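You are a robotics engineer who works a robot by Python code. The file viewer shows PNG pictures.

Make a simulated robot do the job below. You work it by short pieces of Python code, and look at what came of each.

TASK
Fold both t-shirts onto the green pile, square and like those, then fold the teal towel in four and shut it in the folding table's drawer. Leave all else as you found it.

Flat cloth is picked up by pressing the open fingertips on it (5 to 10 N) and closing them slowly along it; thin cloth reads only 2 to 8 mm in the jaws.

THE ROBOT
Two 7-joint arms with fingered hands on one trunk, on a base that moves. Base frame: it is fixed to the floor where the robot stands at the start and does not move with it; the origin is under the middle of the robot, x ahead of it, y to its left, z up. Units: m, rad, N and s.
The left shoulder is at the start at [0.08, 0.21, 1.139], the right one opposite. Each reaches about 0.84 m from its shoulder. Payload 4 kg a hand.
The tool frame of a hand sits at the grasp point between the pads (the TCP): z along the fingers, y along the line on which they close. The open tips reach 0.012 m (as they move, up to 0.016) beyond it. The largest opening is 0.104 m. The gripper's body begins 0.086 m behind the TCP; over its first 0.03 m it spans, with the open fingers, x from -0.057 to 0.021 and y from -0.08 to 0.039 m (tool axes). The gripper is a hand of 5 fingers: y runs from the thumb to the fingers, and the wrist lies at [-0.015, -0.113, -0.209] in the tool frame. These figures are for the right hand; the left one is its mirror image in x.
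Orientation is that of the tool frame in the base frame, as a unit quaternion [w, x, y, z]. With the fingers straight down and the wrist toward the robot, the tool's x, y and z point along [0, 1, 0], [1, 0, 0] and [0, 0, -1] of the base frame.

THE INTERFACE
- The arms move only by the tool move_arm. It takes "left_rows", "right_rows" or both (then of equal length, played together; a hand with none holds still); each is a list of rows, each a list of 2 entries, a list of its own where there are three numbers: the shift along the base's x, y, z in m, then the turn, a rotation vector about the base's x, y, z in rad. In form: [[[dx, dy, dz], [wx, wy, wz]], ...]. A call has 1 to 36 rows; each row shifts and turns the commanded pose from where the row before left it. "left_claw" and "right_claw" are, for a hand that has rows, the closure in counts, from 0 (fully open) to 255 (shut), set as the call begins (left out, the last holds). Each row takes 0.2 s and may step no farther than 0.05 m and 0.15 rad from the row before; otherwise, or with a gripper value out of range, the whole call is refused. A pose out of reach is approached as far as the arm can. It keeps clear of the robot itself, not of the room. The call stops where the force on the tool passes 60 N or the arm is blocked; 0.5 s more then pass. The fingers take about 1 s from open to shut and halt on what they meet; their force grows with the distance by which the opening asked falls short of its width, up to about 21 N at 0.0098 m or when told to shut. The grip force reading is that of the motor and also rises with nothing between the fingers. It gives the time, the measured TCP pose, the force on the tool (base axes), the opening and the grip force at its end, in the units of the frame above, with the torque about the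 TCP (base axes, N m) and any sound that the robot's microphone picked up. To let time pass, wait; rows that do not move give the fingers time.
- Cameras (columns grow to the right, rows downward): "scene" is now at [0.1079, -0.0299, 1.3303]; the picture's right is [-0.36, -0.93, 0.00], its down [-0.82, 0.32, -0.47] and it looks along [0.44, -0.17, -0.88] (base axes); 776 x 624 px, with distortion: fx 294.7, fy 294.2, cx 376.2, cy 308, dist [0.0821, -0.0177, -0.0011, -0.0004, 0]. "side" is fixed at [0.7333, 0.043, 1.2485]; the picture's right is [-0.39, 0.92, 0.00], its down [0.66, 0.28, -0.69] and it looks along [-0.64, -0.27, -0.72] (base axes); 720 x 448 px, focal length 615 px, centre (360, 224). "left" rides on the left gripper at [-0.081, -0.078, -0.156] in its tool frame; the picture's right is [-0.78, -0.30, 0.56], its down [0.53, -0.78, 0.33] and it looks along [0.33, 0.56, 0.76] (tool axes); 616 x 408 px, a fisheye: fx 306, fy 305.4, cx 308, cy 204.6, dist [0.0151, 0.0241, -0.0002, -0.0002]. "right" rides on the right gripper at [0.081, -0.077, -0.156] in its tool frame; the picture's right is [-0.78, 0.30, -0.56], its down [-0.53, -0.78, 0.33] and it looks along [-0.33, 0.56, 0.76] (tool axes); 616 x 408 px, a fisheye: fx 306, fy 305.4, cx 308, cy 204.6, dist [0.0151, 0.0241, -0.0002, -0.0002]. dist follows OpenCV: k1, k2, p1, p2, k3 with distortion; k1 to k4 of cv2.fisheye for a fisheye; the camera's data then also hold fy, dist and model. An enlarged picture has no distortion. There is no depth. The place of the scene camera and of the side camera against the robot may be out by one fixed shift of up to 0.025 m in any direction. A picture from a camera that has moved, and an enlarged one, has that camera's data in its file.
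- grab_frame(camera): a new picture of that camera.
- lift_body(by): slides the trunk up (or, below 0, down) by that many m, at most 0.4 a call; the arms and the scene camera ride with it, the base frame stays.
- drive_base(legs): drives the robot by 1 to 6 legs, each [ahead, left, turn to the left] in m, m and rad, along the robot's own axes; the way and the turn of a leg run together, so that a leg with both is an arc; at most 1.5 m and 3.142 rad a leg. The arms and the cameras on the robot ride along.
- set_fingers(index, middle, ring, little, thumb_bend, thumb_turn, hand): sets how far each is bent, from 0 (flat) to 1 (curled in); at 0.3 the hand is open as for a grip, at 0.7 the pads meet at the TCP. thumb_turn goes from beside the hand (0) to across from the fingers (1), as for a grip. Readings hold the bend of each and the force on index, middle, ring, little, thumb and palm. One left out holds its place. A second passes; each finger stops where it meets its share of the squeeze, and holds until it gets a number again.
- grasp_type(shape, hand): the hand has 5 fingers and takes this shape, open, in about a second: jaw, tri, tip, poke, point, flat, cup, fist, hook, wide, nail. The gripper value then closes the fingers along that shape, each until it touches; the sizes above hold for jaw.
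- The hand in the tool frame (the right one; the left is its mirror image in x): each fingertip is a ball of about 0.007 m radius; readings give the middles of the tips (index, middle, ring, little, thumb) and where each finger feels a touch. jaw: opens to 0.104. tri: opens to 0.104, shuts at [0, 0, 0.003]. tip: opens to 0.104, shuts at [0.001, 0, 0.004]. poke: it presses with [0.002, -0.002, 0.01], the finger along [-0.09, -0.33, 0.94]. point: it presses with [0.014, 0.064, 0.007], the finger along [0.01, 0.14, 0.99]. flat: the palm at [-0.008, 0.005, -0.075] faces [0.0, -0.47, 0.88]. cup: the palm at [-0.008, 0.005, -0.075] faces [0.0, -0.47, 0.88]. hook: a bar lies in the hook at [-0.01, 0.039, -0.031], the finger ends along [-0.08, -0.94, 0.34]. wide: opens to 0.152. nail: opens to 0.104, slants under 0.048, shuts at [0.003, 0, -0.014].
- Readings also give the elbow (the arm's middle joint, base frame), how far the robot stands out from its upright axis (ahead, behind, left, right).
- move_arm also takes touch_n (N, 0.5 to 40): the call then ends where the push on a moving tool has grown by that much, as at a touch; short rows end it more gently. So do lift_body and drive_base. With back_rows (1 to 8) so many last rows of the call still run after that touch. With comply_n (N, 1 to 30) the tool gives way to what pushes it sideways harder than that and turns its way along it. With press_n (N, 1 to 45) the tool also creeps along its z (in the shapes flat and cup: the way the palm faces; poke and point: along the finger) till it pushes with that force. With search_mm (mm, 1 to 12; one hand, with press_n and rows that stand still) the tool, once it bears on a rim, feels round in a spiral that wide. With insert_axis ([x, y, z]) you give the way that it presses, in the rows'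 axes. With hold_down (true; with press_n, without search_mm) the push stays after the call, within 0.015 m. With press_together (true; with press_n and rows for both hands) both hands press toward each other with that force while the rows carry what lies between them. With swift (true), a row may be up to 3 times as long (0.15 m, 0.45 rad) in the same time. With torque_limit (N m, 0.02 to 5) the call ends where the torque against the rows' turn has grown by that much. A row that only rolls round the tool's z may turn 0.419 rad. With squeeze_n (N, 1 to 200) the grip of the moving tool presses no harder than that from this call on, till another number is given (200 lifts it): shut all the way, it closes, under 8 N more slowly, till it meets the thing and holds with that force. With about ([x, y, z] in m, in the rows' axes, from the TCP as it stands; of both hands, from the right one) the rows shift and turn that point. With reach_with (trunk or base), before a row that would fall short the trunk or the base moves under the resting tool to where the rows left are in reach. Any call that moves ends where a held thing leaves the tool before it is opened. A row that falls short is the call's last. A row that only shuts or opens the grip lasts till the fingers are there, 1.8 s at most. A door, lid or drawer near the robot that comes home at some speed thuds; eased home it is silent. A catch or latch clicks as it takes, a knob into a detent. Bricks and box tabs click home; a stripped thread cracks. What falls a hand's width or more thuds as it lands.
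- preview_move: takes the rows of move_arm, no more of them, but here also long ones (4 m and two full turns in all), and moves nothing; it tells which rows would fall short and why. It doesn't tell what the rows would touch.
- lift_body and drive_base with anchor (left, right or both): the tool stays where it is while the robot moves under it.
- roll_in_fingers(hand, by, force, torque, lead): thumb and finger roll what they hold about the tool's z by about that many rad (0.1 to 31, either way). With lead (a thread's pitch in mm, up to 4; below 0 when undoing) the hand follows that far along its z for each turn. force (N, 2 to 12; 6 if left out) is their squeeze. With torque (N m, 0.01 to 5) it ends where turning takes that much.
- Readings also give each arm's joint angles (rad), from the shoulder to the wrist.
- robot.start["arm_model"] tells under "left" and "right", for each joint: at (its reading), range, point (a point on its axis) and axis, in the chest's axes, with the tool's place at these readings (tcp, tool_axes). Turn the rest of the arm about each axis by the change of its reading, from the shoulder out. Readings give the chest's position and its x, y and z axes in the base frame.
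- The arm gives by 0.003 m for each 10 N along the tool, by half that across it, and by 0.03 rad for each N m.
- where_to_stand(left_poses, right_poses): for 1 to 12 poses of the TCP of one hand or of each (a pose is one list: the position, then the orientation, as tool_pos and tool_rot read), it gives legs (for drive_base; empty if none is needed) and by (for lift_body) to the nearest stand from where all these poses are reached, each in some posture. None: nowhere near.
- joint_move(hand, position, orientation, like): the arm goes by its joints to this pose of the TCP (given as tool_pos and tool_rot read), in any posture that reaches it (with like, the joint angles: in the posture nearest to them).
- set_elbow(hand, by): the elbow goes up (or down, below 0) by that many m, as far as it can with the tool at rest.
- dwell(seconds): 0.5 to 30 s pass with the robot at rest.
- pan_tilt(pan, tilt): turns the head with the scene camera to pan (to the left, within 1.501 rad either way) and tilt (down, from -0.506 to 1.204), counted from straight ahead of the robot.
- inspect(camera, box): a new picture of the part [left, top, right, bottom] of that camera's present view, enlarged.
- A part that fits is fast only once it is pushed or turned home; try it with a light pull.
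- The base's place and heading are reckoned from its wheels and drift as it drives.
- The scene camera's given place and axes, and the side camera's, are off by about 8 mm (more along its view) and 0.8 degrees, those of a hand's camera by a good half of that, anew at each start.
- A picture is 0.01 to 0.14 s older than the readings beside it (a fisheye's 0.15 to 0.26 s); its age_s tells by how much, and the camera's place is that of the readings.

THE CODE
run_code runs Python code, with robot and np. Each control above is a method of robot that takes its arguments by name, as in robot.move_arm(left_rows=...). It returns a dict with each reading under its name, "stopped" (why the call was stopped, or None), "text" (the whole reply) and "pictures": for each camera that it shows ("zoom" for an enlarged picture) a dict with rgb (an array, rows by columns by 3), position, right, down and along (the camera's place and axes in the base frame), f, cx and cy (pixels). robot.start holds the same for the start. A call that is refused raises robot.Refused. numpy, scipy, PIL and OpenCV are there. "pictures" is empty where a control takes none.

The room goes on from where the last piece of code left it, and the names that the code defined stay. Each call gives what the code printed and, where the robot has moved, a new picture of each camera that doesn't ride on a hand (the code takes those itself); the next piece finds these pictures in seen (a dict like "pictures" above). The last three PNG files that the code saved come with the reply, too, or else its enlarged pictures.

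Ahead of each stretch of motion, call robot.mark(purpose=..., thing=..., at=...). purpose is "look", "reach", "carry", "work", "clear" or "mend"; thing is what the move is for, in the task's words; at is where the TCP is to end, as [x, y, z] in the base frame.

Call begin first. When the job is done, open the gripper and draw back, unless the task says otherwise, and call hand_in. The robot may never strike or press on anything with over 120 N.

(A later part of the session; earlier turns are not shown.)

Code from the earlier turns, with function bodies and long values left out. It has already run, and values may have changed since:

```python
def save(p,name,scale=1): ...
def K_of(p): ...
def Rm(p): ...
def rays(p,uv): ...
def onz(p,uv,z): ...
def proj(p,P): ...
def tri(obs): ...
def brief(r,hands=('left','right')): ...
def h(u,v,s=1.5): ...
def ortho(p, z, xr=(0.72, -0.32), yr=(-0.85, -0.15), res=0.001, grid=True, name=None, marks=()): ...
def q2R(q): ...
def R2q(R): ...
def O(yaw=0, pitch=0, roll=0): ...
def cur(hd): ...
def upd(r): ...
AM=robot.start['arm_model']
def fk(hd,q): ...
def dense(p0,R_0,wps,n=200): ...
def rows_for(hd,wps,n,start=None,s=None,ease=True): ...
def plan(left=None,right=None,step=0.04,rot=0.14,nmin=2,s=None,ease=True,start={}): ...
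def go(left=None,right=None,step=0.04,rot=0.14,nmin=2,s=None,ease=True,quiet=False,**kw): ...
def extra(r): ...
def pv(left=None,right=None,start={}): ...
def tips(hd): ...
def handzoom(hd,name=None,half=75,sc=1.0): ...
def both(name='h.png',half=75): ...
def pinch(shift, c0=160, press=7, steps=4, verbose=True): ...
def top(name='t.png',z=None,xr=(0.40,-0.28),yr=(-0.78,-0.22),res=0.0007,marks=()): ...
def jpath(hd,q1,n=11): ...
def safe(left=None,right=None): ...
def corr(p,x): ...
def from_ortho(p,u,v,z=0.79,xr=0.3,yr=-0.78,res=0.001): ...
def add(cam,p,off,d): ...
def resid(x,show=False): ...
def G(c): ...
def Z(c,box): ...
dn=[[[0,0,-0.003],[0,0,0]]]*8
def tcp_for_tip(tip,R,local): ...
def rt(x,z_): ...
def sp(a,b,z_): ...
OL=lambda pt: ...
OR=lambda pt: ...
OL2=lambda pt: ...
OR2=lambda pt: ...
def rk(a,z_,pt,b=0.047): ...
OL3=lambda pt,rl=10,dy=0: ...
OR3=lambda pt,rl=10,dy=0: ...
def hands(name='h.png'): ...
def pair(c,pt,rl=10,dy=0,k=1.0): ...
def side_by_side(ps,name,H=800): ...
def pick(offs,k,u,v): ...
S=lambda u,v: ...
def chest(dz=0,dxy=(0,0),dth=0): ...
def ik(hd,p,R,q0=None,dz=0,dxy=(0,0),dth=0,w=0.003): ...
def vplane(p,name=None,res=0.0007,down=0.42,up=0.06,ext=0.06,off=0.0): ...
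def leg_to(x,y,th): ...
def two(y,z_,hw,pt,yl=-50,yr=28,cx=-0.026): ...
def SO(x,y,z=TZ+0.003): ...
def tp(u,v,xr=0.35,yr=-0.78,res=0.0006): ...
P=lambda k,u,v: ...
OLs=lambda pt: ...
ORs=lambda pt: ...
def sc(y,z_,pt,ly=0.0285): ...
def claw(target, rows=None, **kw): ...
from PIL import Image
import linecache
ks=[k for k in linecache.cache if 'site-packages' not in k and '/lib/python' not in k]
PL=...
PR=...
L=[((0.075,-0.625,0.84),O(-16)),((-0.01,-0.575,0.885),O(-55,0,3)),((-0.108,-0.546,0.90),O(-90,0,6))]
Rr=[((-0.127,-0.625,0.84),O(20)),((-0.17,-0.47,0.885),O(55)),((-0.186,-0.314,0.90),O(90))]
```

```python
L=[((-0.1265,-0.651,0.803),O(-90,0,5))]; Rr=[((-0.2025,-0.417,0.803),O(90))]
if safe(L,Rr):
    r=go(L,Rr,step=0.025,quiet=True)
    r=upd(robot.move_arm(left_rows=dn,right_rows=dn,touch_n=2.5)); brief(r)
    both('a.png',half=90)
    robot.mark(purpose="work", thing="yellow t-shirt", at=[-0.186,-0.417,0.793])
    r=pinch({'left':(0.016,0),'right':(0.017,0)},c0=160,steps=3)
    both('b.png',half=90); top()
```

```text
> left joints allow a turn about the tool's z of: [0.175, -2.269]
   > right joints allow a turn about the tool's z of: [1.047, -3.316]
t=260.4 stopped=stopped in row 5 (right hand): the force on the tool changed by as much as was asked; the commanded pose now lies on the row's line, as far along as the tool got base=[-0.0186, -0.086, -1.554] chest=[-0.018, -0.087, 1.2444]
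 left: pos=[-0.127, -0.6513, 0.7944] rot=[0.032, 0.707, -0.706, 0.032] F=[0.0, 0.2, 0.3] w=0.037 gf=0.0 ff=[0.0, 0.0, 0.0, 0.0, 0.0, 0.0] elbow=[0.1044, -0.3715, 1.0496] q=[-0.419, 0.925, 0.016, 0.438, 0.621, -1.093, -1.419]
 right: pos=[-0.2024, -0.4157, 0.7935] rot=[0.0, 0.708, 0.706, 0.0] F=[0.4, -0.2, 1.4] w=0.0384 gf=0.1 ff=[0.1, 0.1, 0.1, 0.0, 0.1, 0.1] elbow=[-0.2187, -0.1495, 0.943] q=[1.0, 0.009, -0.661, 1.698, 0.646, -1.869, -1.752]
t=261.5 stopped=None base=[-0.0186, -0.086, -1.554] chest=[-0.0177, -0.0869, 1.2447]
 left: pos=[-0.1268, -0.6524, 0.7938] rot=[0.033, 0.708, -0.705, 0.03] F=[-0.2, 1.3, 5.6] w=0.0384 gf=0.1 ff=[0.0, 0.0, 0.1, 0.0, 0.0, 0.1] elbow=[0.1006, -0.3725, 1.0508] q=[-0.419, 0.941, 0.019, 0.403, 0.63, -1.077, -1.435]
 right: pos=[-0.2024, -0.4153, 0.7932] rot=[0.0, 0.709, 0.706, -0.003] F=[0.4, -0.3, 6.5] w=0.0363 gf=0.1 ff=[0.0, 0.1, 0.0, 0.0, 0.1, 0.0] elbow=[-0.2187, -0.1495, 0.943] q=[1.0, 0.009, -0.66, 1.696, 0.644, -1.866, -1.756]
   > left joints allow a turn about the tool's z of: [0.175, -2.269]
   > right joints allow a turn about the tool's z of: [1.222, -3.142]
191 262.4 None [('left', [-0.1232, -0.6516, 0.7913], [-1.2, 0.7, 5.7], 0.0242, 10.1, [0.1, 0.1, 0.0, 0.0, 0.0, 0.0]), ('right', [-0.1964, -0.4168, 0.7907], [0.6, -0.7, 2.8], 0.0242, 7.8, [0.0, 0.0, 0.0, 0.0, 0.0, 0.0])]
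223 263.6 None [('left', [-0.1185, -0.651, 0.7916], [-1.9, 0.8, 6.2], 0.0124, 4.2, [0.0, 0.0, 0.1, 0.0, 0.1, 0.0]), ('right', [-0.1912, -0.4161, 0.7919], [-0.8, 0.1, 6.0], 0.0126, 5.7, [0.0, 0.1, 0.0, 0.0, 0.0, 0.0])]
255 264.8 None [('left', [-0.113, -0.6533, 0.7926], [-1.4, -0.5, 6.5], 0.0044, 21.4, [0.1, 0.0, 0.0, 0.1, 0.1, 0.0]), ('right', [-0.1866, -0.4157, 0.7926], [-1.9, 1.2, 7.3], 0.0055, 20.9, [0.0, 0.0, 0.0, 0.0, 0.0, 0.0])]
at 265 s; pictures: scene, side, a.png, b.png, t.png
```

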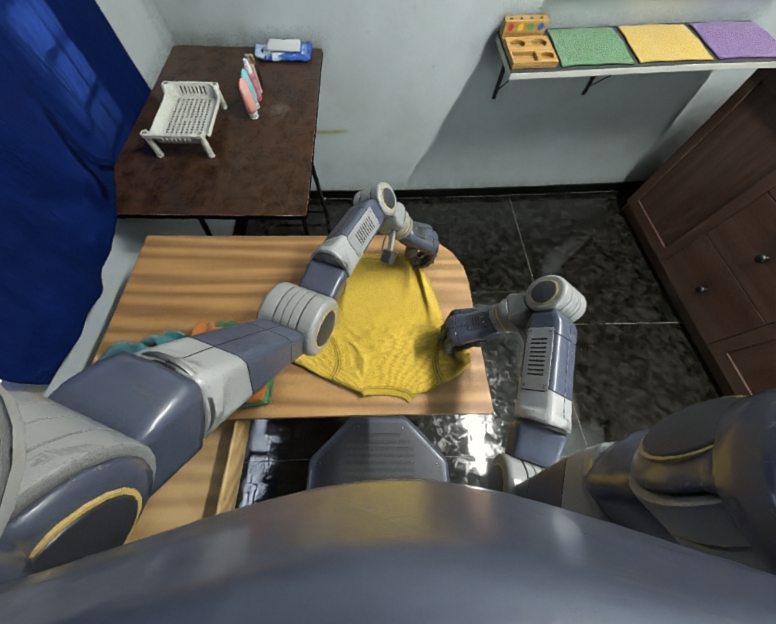

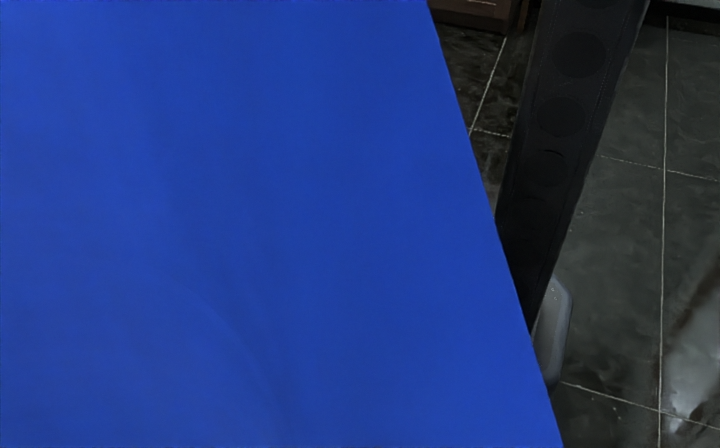

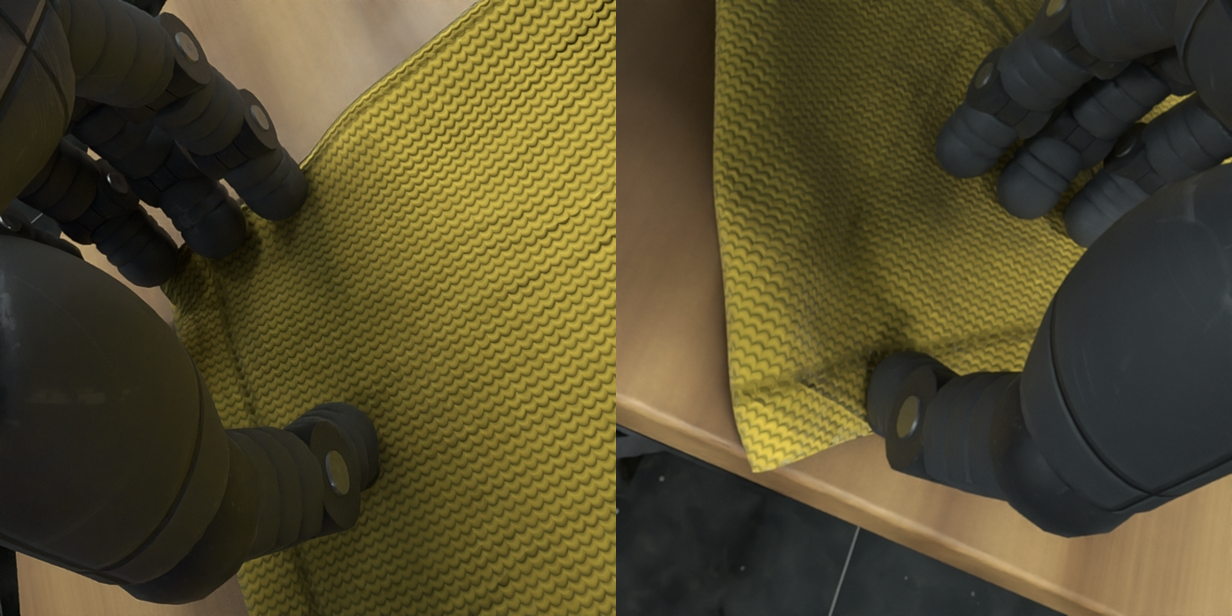

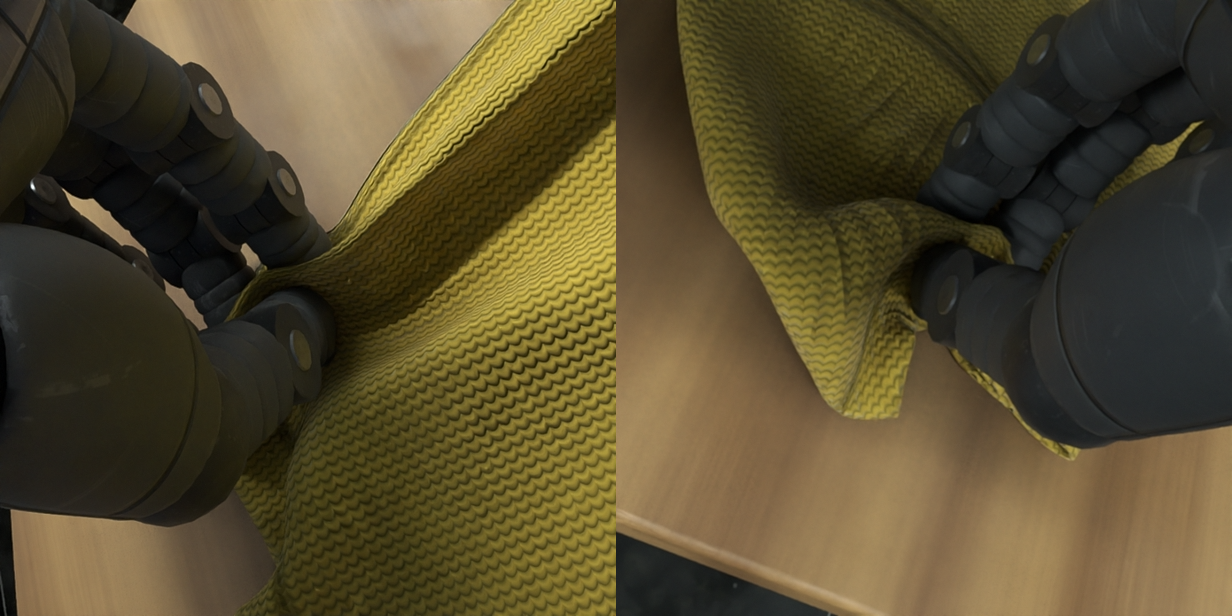

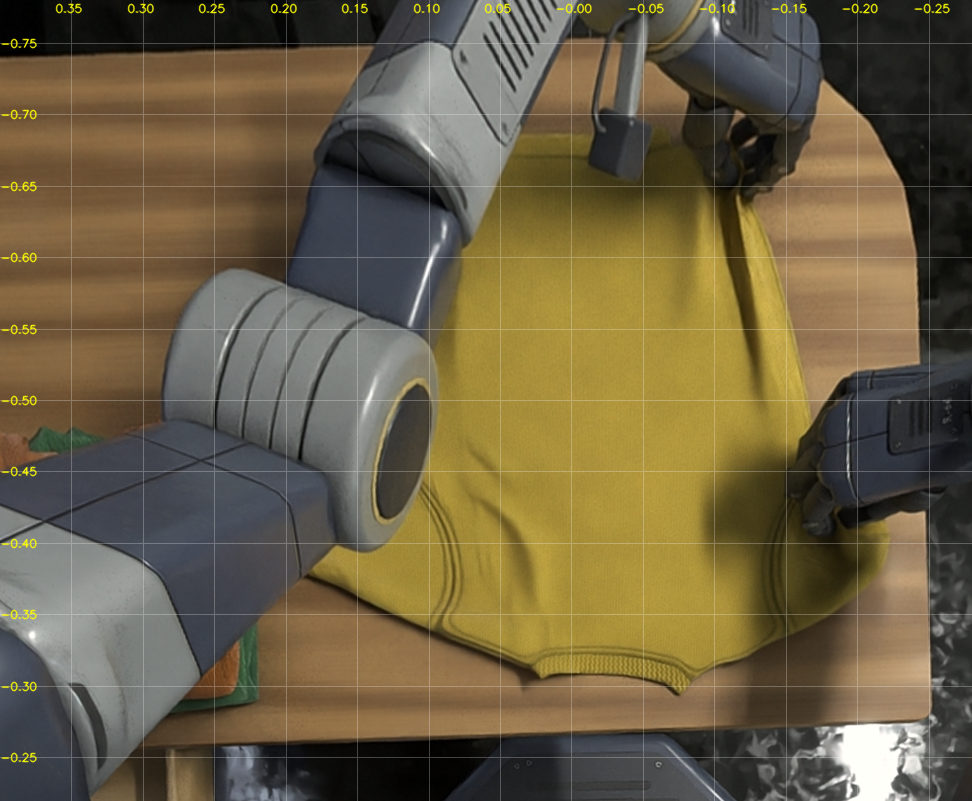

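```python
robot.mark(purpose="work", thing="yellow t-shirt", at=[-0.039,-0.415,0.815])
L=[((-0.110,-0.652,0.809),O(-90,5,5)),((-0.098,-0.652,0.822),O(-90,14,4)),((-0.082,-0.651,0.821),O(-90,23,3)),((-0.071,-0.651,0.814),O(-90,30,2))]
Rr=[((-0.166,-0.4155,0.832),O(90,-5)),((-0.110,-0.415,0.858),O(90,-15)),((-0.060,-0.4145,0.843),O(90,-25)),((-0.039,-0.414,0.815),O(90,-30))]
if safe(L,Rr):
    r=go(L,Rr,step=0.02,s=[0,.2,.5,.8,1])
    both('b.png',half=120); top(xr=(0.25,-0.25))
```

```text
rows 14
t=268.9 stopped=None base=[-0.0186, -0.086, -1.554] chest=[-0.017, -0.0881, 1.2434]
 left: pos=[-0.0694, -0.6491, 0.8084] rot=[0.191, 0.686, -0.681, -0.171] F=[-0.9, -0.6, 0.3] w=0.0002 gf=20.6 ff=[0.0, 0.1, 0.0, 0.0, 0.1, 0.1] elbow=[0.1556, -0.3673, 1.0319] q=[-0.185, 0.853, 0.262, 0.337, 1.012, -1.326, -1.925]
 right: pos=[-0.0371, -0.4143, 0.8117] rot=[-0.182, 0.681, 0.685, -0.184] F=[-0.9, 0.3, 0.6] w=0.0042 gf=21.4 ff=[0.0, 0.0, 0.1, 0.0, 0.0, 0.0] elbow=[-0.2625, -0.2604, 0.9603] q=[0.222, 0.365, -1.082, 1.649, 0.401, -1.716, -0.637]
   > left joints allow a turn about the tool's z of: [0.0, -1.745]
   > right joints allow a turn about the tool's z of: [1.745, -1.396]
at 269 s; pictures: scene, side, b.png, t.png
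```

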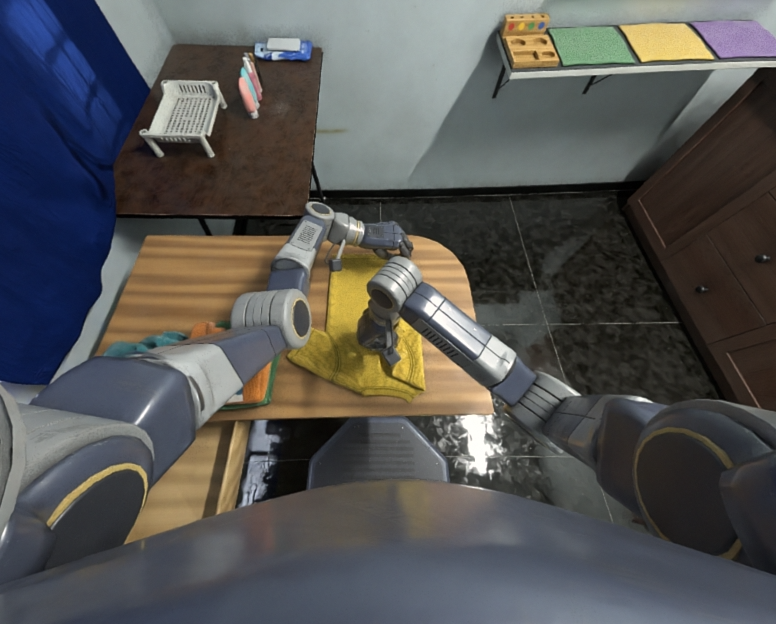

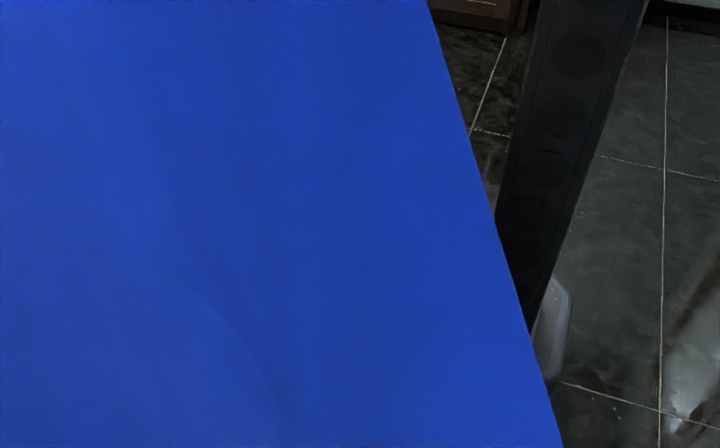

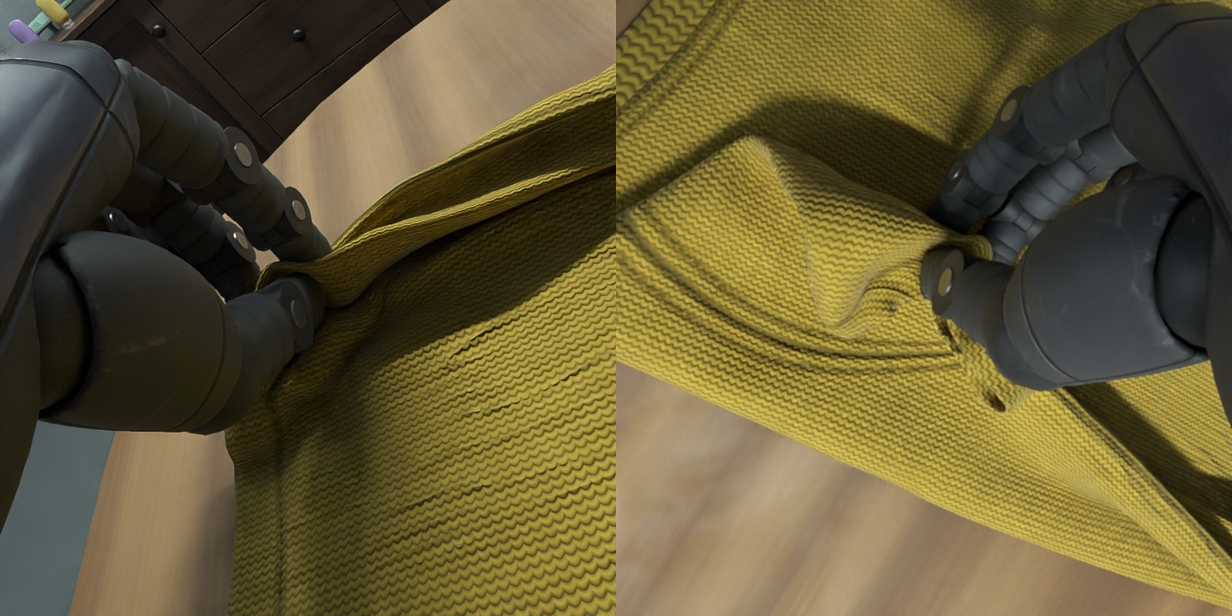

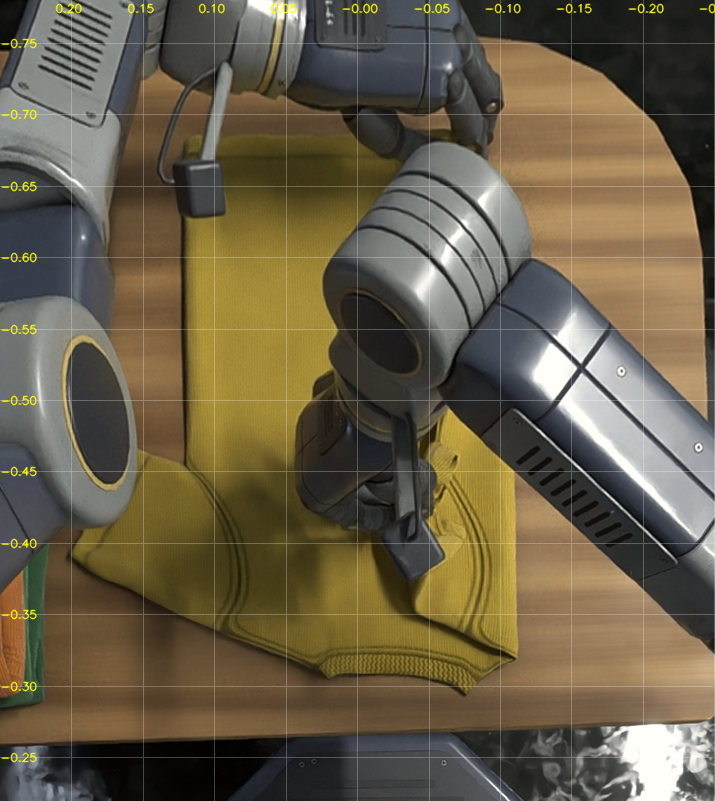

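```python
FL=[0.003,0.0265,0.004]; TH=[0,-0.0265,0.003]; FR=[-0.003,0.0265,0.004]
def wp(tip,R,loc): return (tcp_for_tip(tip,R,loc),R)
robot.mark(purpose="work", thing="yellow t-shirt", at=[0.044,-0.414,0.81])
L=[wp((-0.080,-0.654,0.809),O(-90,12,3),FL),wp((-0.060,-0.654,0.806),O(-90,0,3),FL),wp((-0.030,-0.654,0.805),O(-90,-8,3),FL)]
Rr=[wp((-0.049,-0.414,0.807),O(90,-12),TH),wp((-0.020,-0.414,0.803),O(90,3),TH),wp((0.018,-0.414,0.802),O(90,10),TH)]
print([w[0].round(3) for w in L+Rr])
if safe(L,Rr):
    r=go(L,Rr,step=0.013,s=[0,.33,.66,1],left_claw=160,right_claw=160)
    print(tips('left').round(3),tips('right').round(3))
    hands(); both('b.png',half=120); top(xr=(0.25,-0.25))
```

```text
[array([-0.053, -0.651,  0.807]), array([-0.034, -0.651,  0.81 ]), array([-0.004, -0.651,  0.812]), array([-0.022, -0.414,  0.804]), array([ 0.006, -0.414,  0.807]), array([ 0.044, -0.414,  0.81 ])]
rows 10
t=271.3 stopped=None base=[-0.0186, -0.086, -1.554] chest=[-0.017, -0.0878, 1.2434]
 left: pos=[-0.0048, -0.6499, 0.8143] rot=[0.03, -0.704, 0.706, -0.069] F=[-0.6, 0.8, 0.6] w=0.0393 gf=0.0 ff=[0.0, 0.0, 0.0, 0.0, 0.1, 0.0] elbow=[0.1508, -0.3611, 1.0213] q=[-0.225, 0.805, -0.04, 0.756, 0.515, -1.4, -1.396]
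 right: pos=[0.0427, -0.4149, 0.8092] rot=[0.06, 0.704, 0.705, 0.063] F=[0.3, 0.0, 0.6] w=0.0391 gf=0.1 ff=[0.0, 0.1, 0.1, 0.1, 0.1, 0.0] elbow=[-0.245, -0.1675, 0.9437] q=[0.487, 0.068, -0.956, 1.644, 0.789, -1.306, -1.143]
   > left joints allow a turn about the tool's z of: [0.524, -1.92]
   > right joints allow a turn about the tool's z of: [0.873, -1.571]
[[-0.03  -0.644  0.806]
 [-0.031 -0.66   0.808]
 [-0.032 -0.677  0.813]
 [-0.035 -0.691  0.825]
 [ 0.022 -0.65   0.815]] [[ 0.07  -0.408  0.81 ]
 [ 0.07  -0.426  0.81 ]
 [ 0.069 -0.443  0.814]
 [ 0.07  -0.456  0.825]
 [ 0.017 -0.415  0.801]]
at 271 s; pictures: scene, side, h.png, b.png, t.png
```

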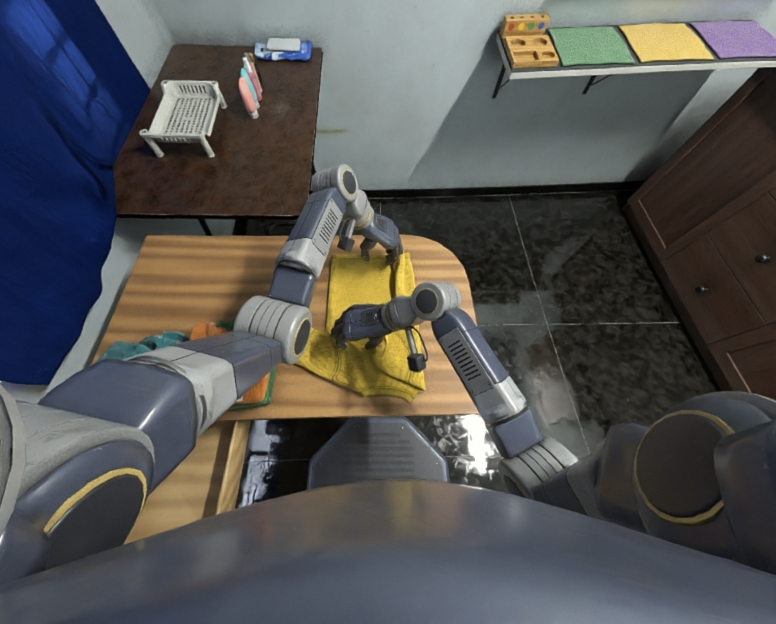

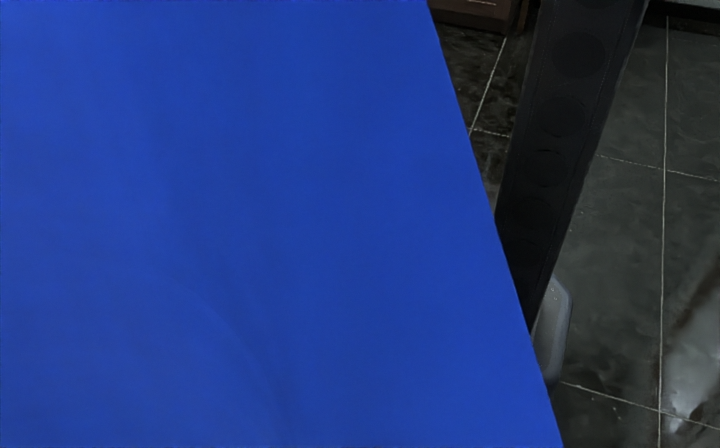

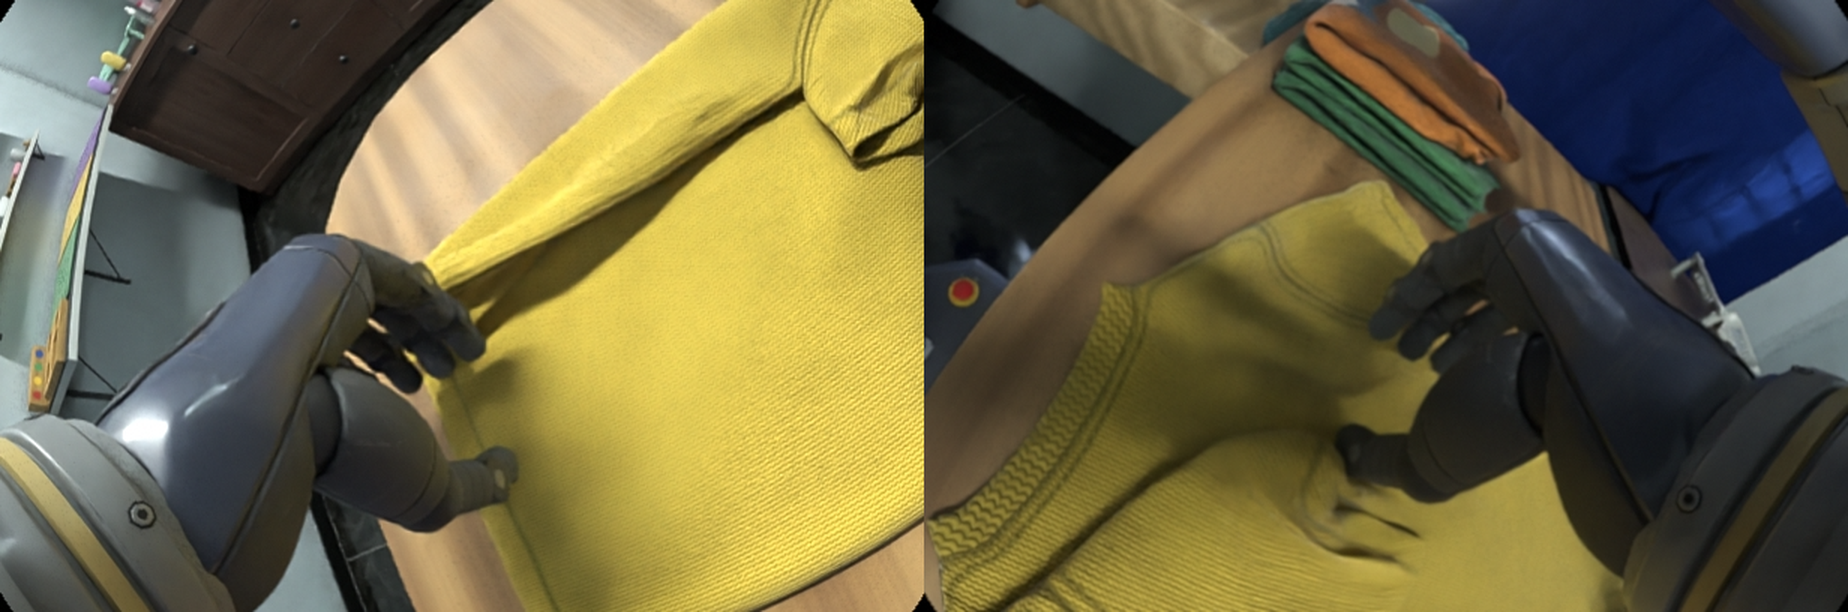

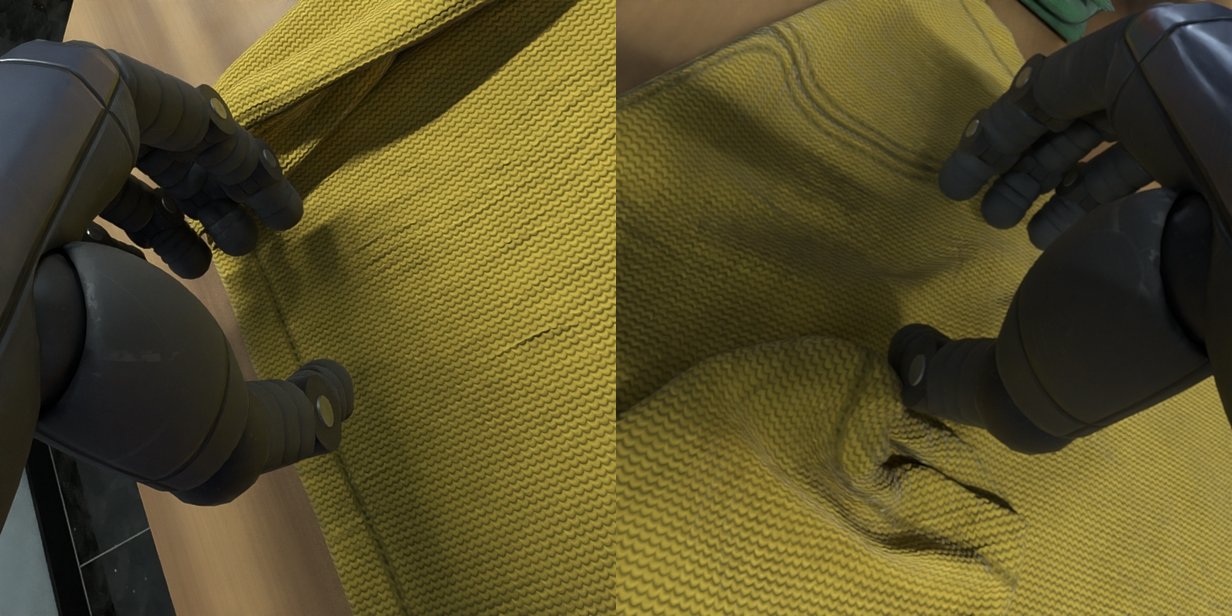

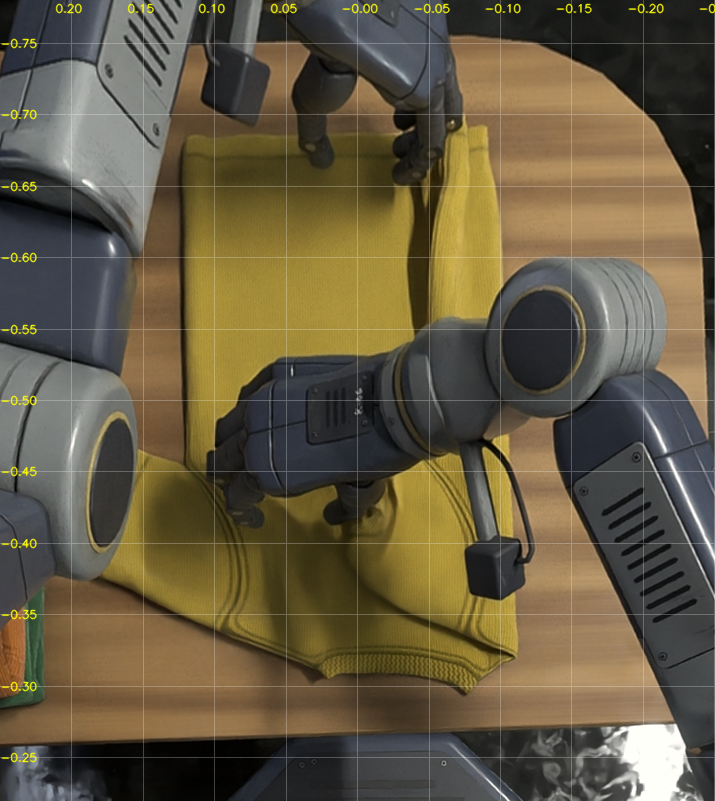

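```python
s=G('scene'); c=proj(s,[(-0.07,-0.64,0.79)])[0]; za=Z('scene',[c[0]-25,c[1]-22,c[0]+25,c[1]+28])
zl_=Z('left',[230,110,430,270]); 
c=proj(s,[(-0.03,-0.40,0.79)])[0]; zb=Z('scene',[c[0]-35,c[1]-35,c[0]+35,c[1]+35])
zl2=Z('left',[480,0,616,130]); zr_=Z('right',[170,250,370,408])
o1=side_by_side([za,zl_],'a.png',800); o2=side_by_side([zb,zl2,zr_],'b.png',600); print(o1,o2)
```

```text
[(0, 1.2738853503184713), (988, 1.2987012987012987)] [(0, 0.9554140127388535), (741, 0.974025974025974), (1341, 0.974025974025974)]
at 271 s; pictures: a.png, b.png
```

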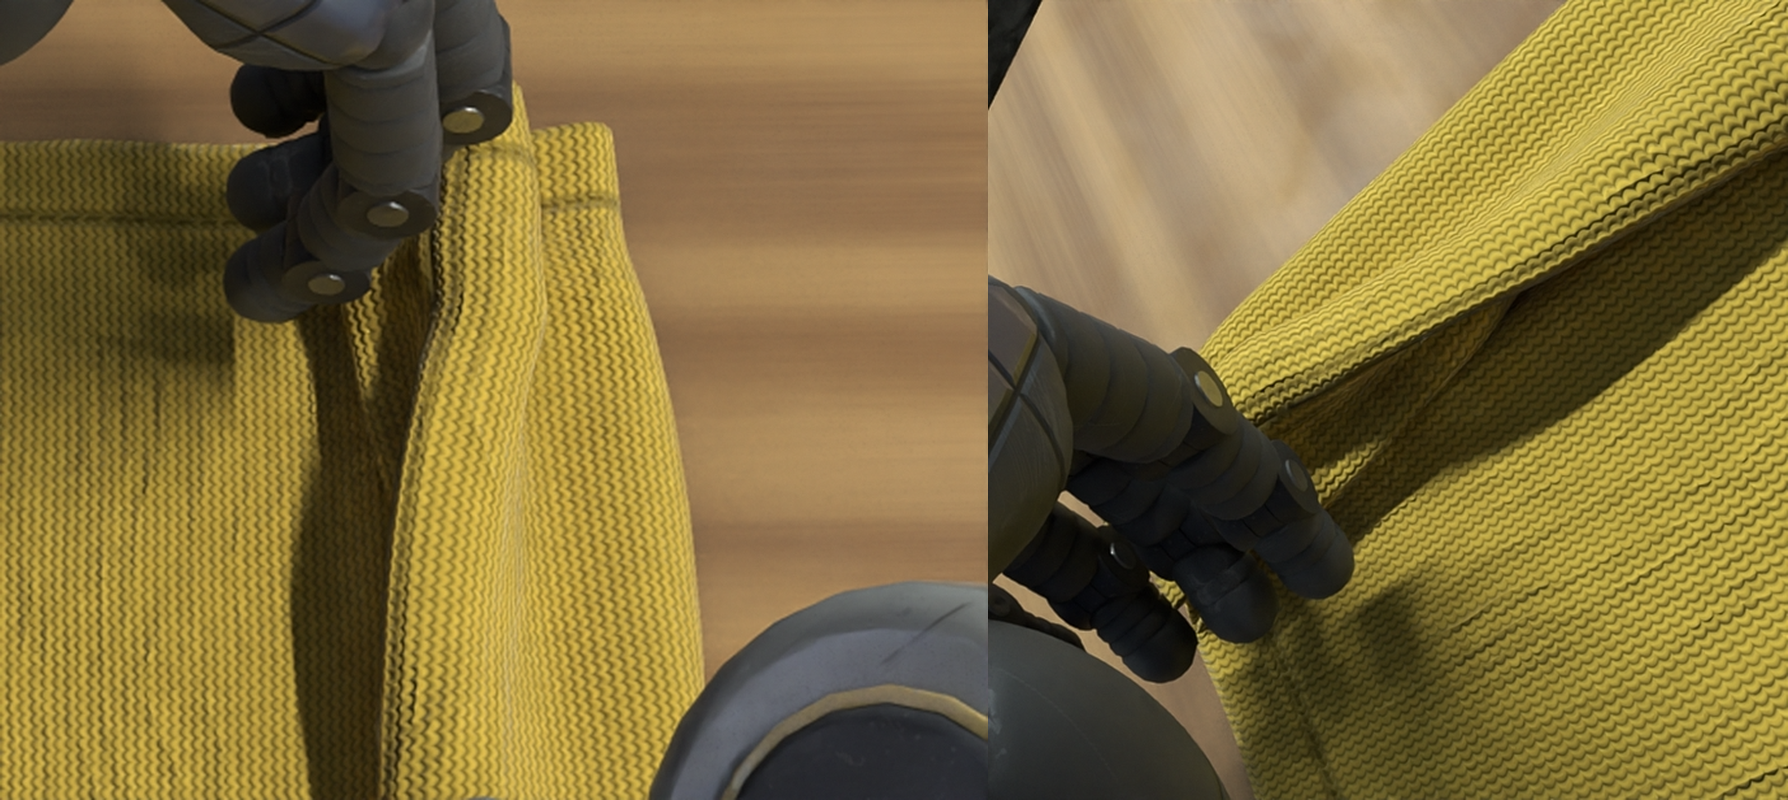

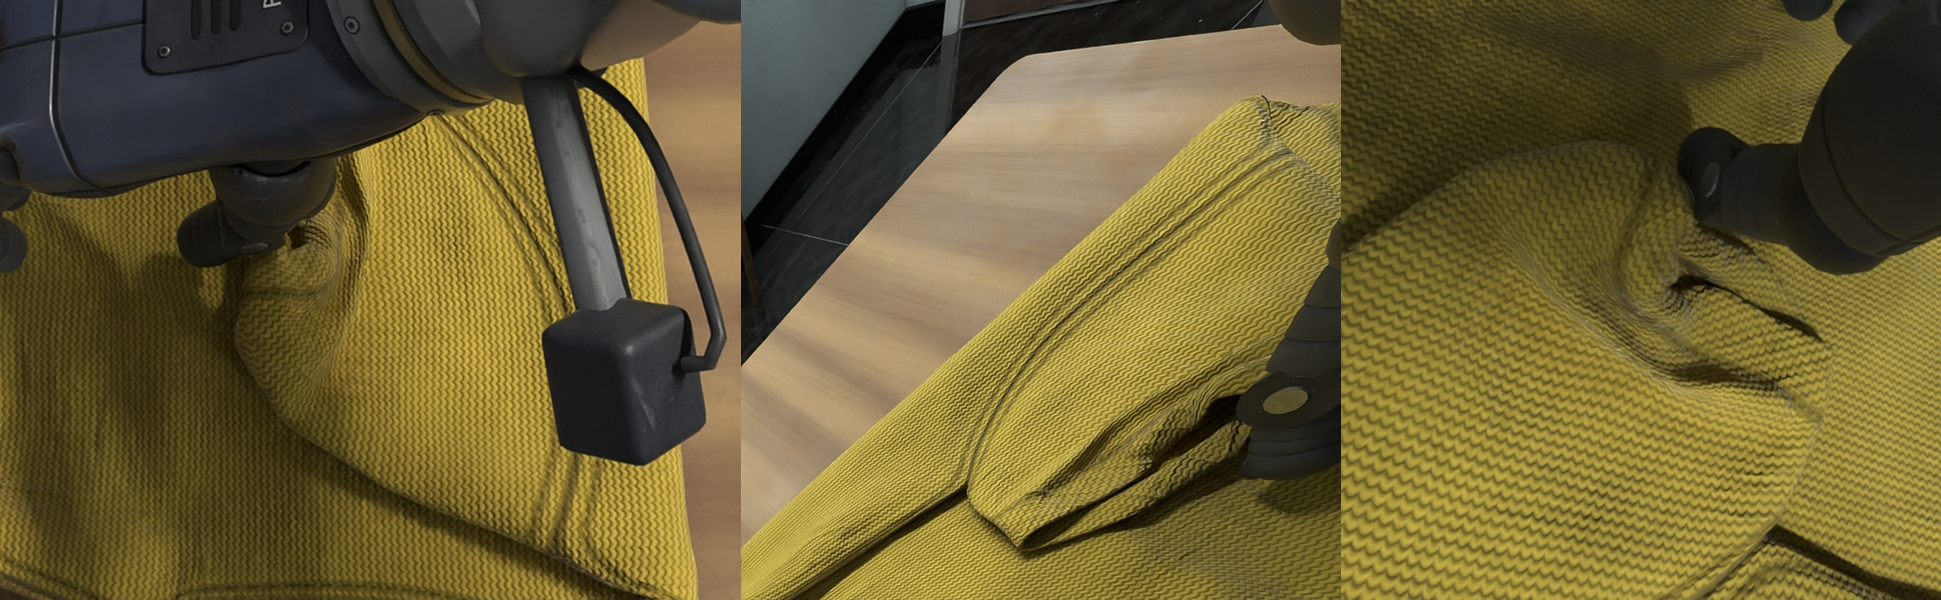

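```python
def on_curve(pa,uva,pb,poly,zs=np.linspace(0.78,0.87,181)):
    # 3D point on the ray of uva whose image in pb lies nearest to the polyline
    P=np.array([onz(pa,[uva],z_)[0] for z_ in zs]); U=proj(pb,P); poly=np.array(poly,float)
    D=np.full(len(zs),1e9)
    for a_,b_ in zip(poly[:-1],poly[1:]):
        t=np.clip((U-a_)@(b_-a_)/((b_-a_)@(b_-a_)),0,1); D=np.minimum(D,np.linalg.norm(U-a_-t[:,None]*(b_-a_),axis=1))
    k=D.argmin(); return P[k].round(4),round(D[k],1)
seam=[pick(o1,1,*p) for p in ((1150,470),(1255,422),(1400,360),(1520,297),(1650,222),(1788,150),(2000,40))]
for p in ((440,200),(440,310),(395,495),(385,700)): print('edge',on_curve(za,pick(o1,0,*p),zl_,seam))
bend=[pick(o1,1,*p) for p in ((1300,530),(1335,500),(1430,400),(1520,297))]
for p in ((350,320),(385,470)): print('bend',on_curve(za,pick(o1,0,*p),zl_,bend))
print(onz(za,[pick(o1,0,615,130),pick(o1,0,625,250),pick(o1,0,700,640),pick(o1,0,545,250)],0.792).round(3))
```

```text
edge (array([-0.0589, -0.6568,  0.809 ]), np.float64(0.5))
edge (array([-0.0591, -0.6406,  0.801 ]), np.float64(0.1))
edge (array([-0.0513, -0.6052,  0.8   ]), np.float64(0.3))
edge (array([-0.0496, -0.5705,  0.794 ]), np.float64(0.0))
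bend (array([-0.0454, -0.651 ,  0.783 ]), np.float64(0.2))
bend (array([-0.0508, -0.6204,  0.784 ]), np.float64(0.0))
[[-0.09  -0.684  0.792]
 [-0.091 -0.66   0.792]
 [-0.1   -0.584  0.792]
 [-0.078 -0.659  0.792]]
at 271 s; pictures: none, as the robot has not moved
```

```python
robot.mark(purpose="reach", thing="yellow t-shirt", at=[0.1525,-0.414,0.794])
L=[((0.03,-0.645,0.855),O(-90,-3,3)),((0.14,-0.58,0.885),O(-90)),((0.165,-0.48,0.88),O(-90)),((0.153,-0.416,0.84),O(-90))]
Rr=[((0.035,-0.42,0.85),O(90,5)),((0.0,-0.49,0.875),O(90)),((0.025,-0.60,0.87),O(90,0,-4)),((0.086,-0.648,0.838),O(90,0,-5))]
if safe(L,Rr):
    r=go(L,Rr,s=[0,.17,.48,.76,1],step=0.04)
    a,b=hands(); q=top(xr=(0.25,-0.25))
    Image.fromarray(np.hstack([ortho(p_,0.786,xr=(0.24,-0.13),yr=(-0.73,-0.28),res=0.0006) for p_ in (a,b)])).save('a.png')
```

```text
rows 15
t=275.3 stopped=None base=[-0.0186, -0.086, -1.554] chest=[-0.0171, -0.0877, 1.2442]
 left: pos=[0.1556, -0.4159, 0.8396] rot=[-0.001, -0.706, 0.708, 0.001] F=[-0.3, -0.3, 0.4] w=0.0393 gf=0.1 ff=[0.0, 0.0, 0.1, 0.0, 0.0, 0.0] elbow=[0.1961, -0.1579, 0.9436] q=[0.461, 0.054, -0.211, 1.81, 0.691, -1.957, -1.599]
 right: pos=[0.086, -0.6474, 0.8389] rot=[0.03, 0.707, 0.705, -0.032] F=[-0.6, 0.2, 0.1] w=0.0391 gf=0.0 ff=[0.0, 0.0, 0.0, 0.0, 0.0, 0.0] elbow=[-0.2072, -0.3988, 1.0553] q=[-0.129, 0.935, -0.756, 0.71, 1.114, -1.096, -1.14]
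   > left joints allow a turn about the tool's z of: [0.175, -1.222]
   > right joints allow a turn about the tool's z of: [2.618, -0.349]
at 275 s; pictures: scene, side, h.png, t.png, a.png
```

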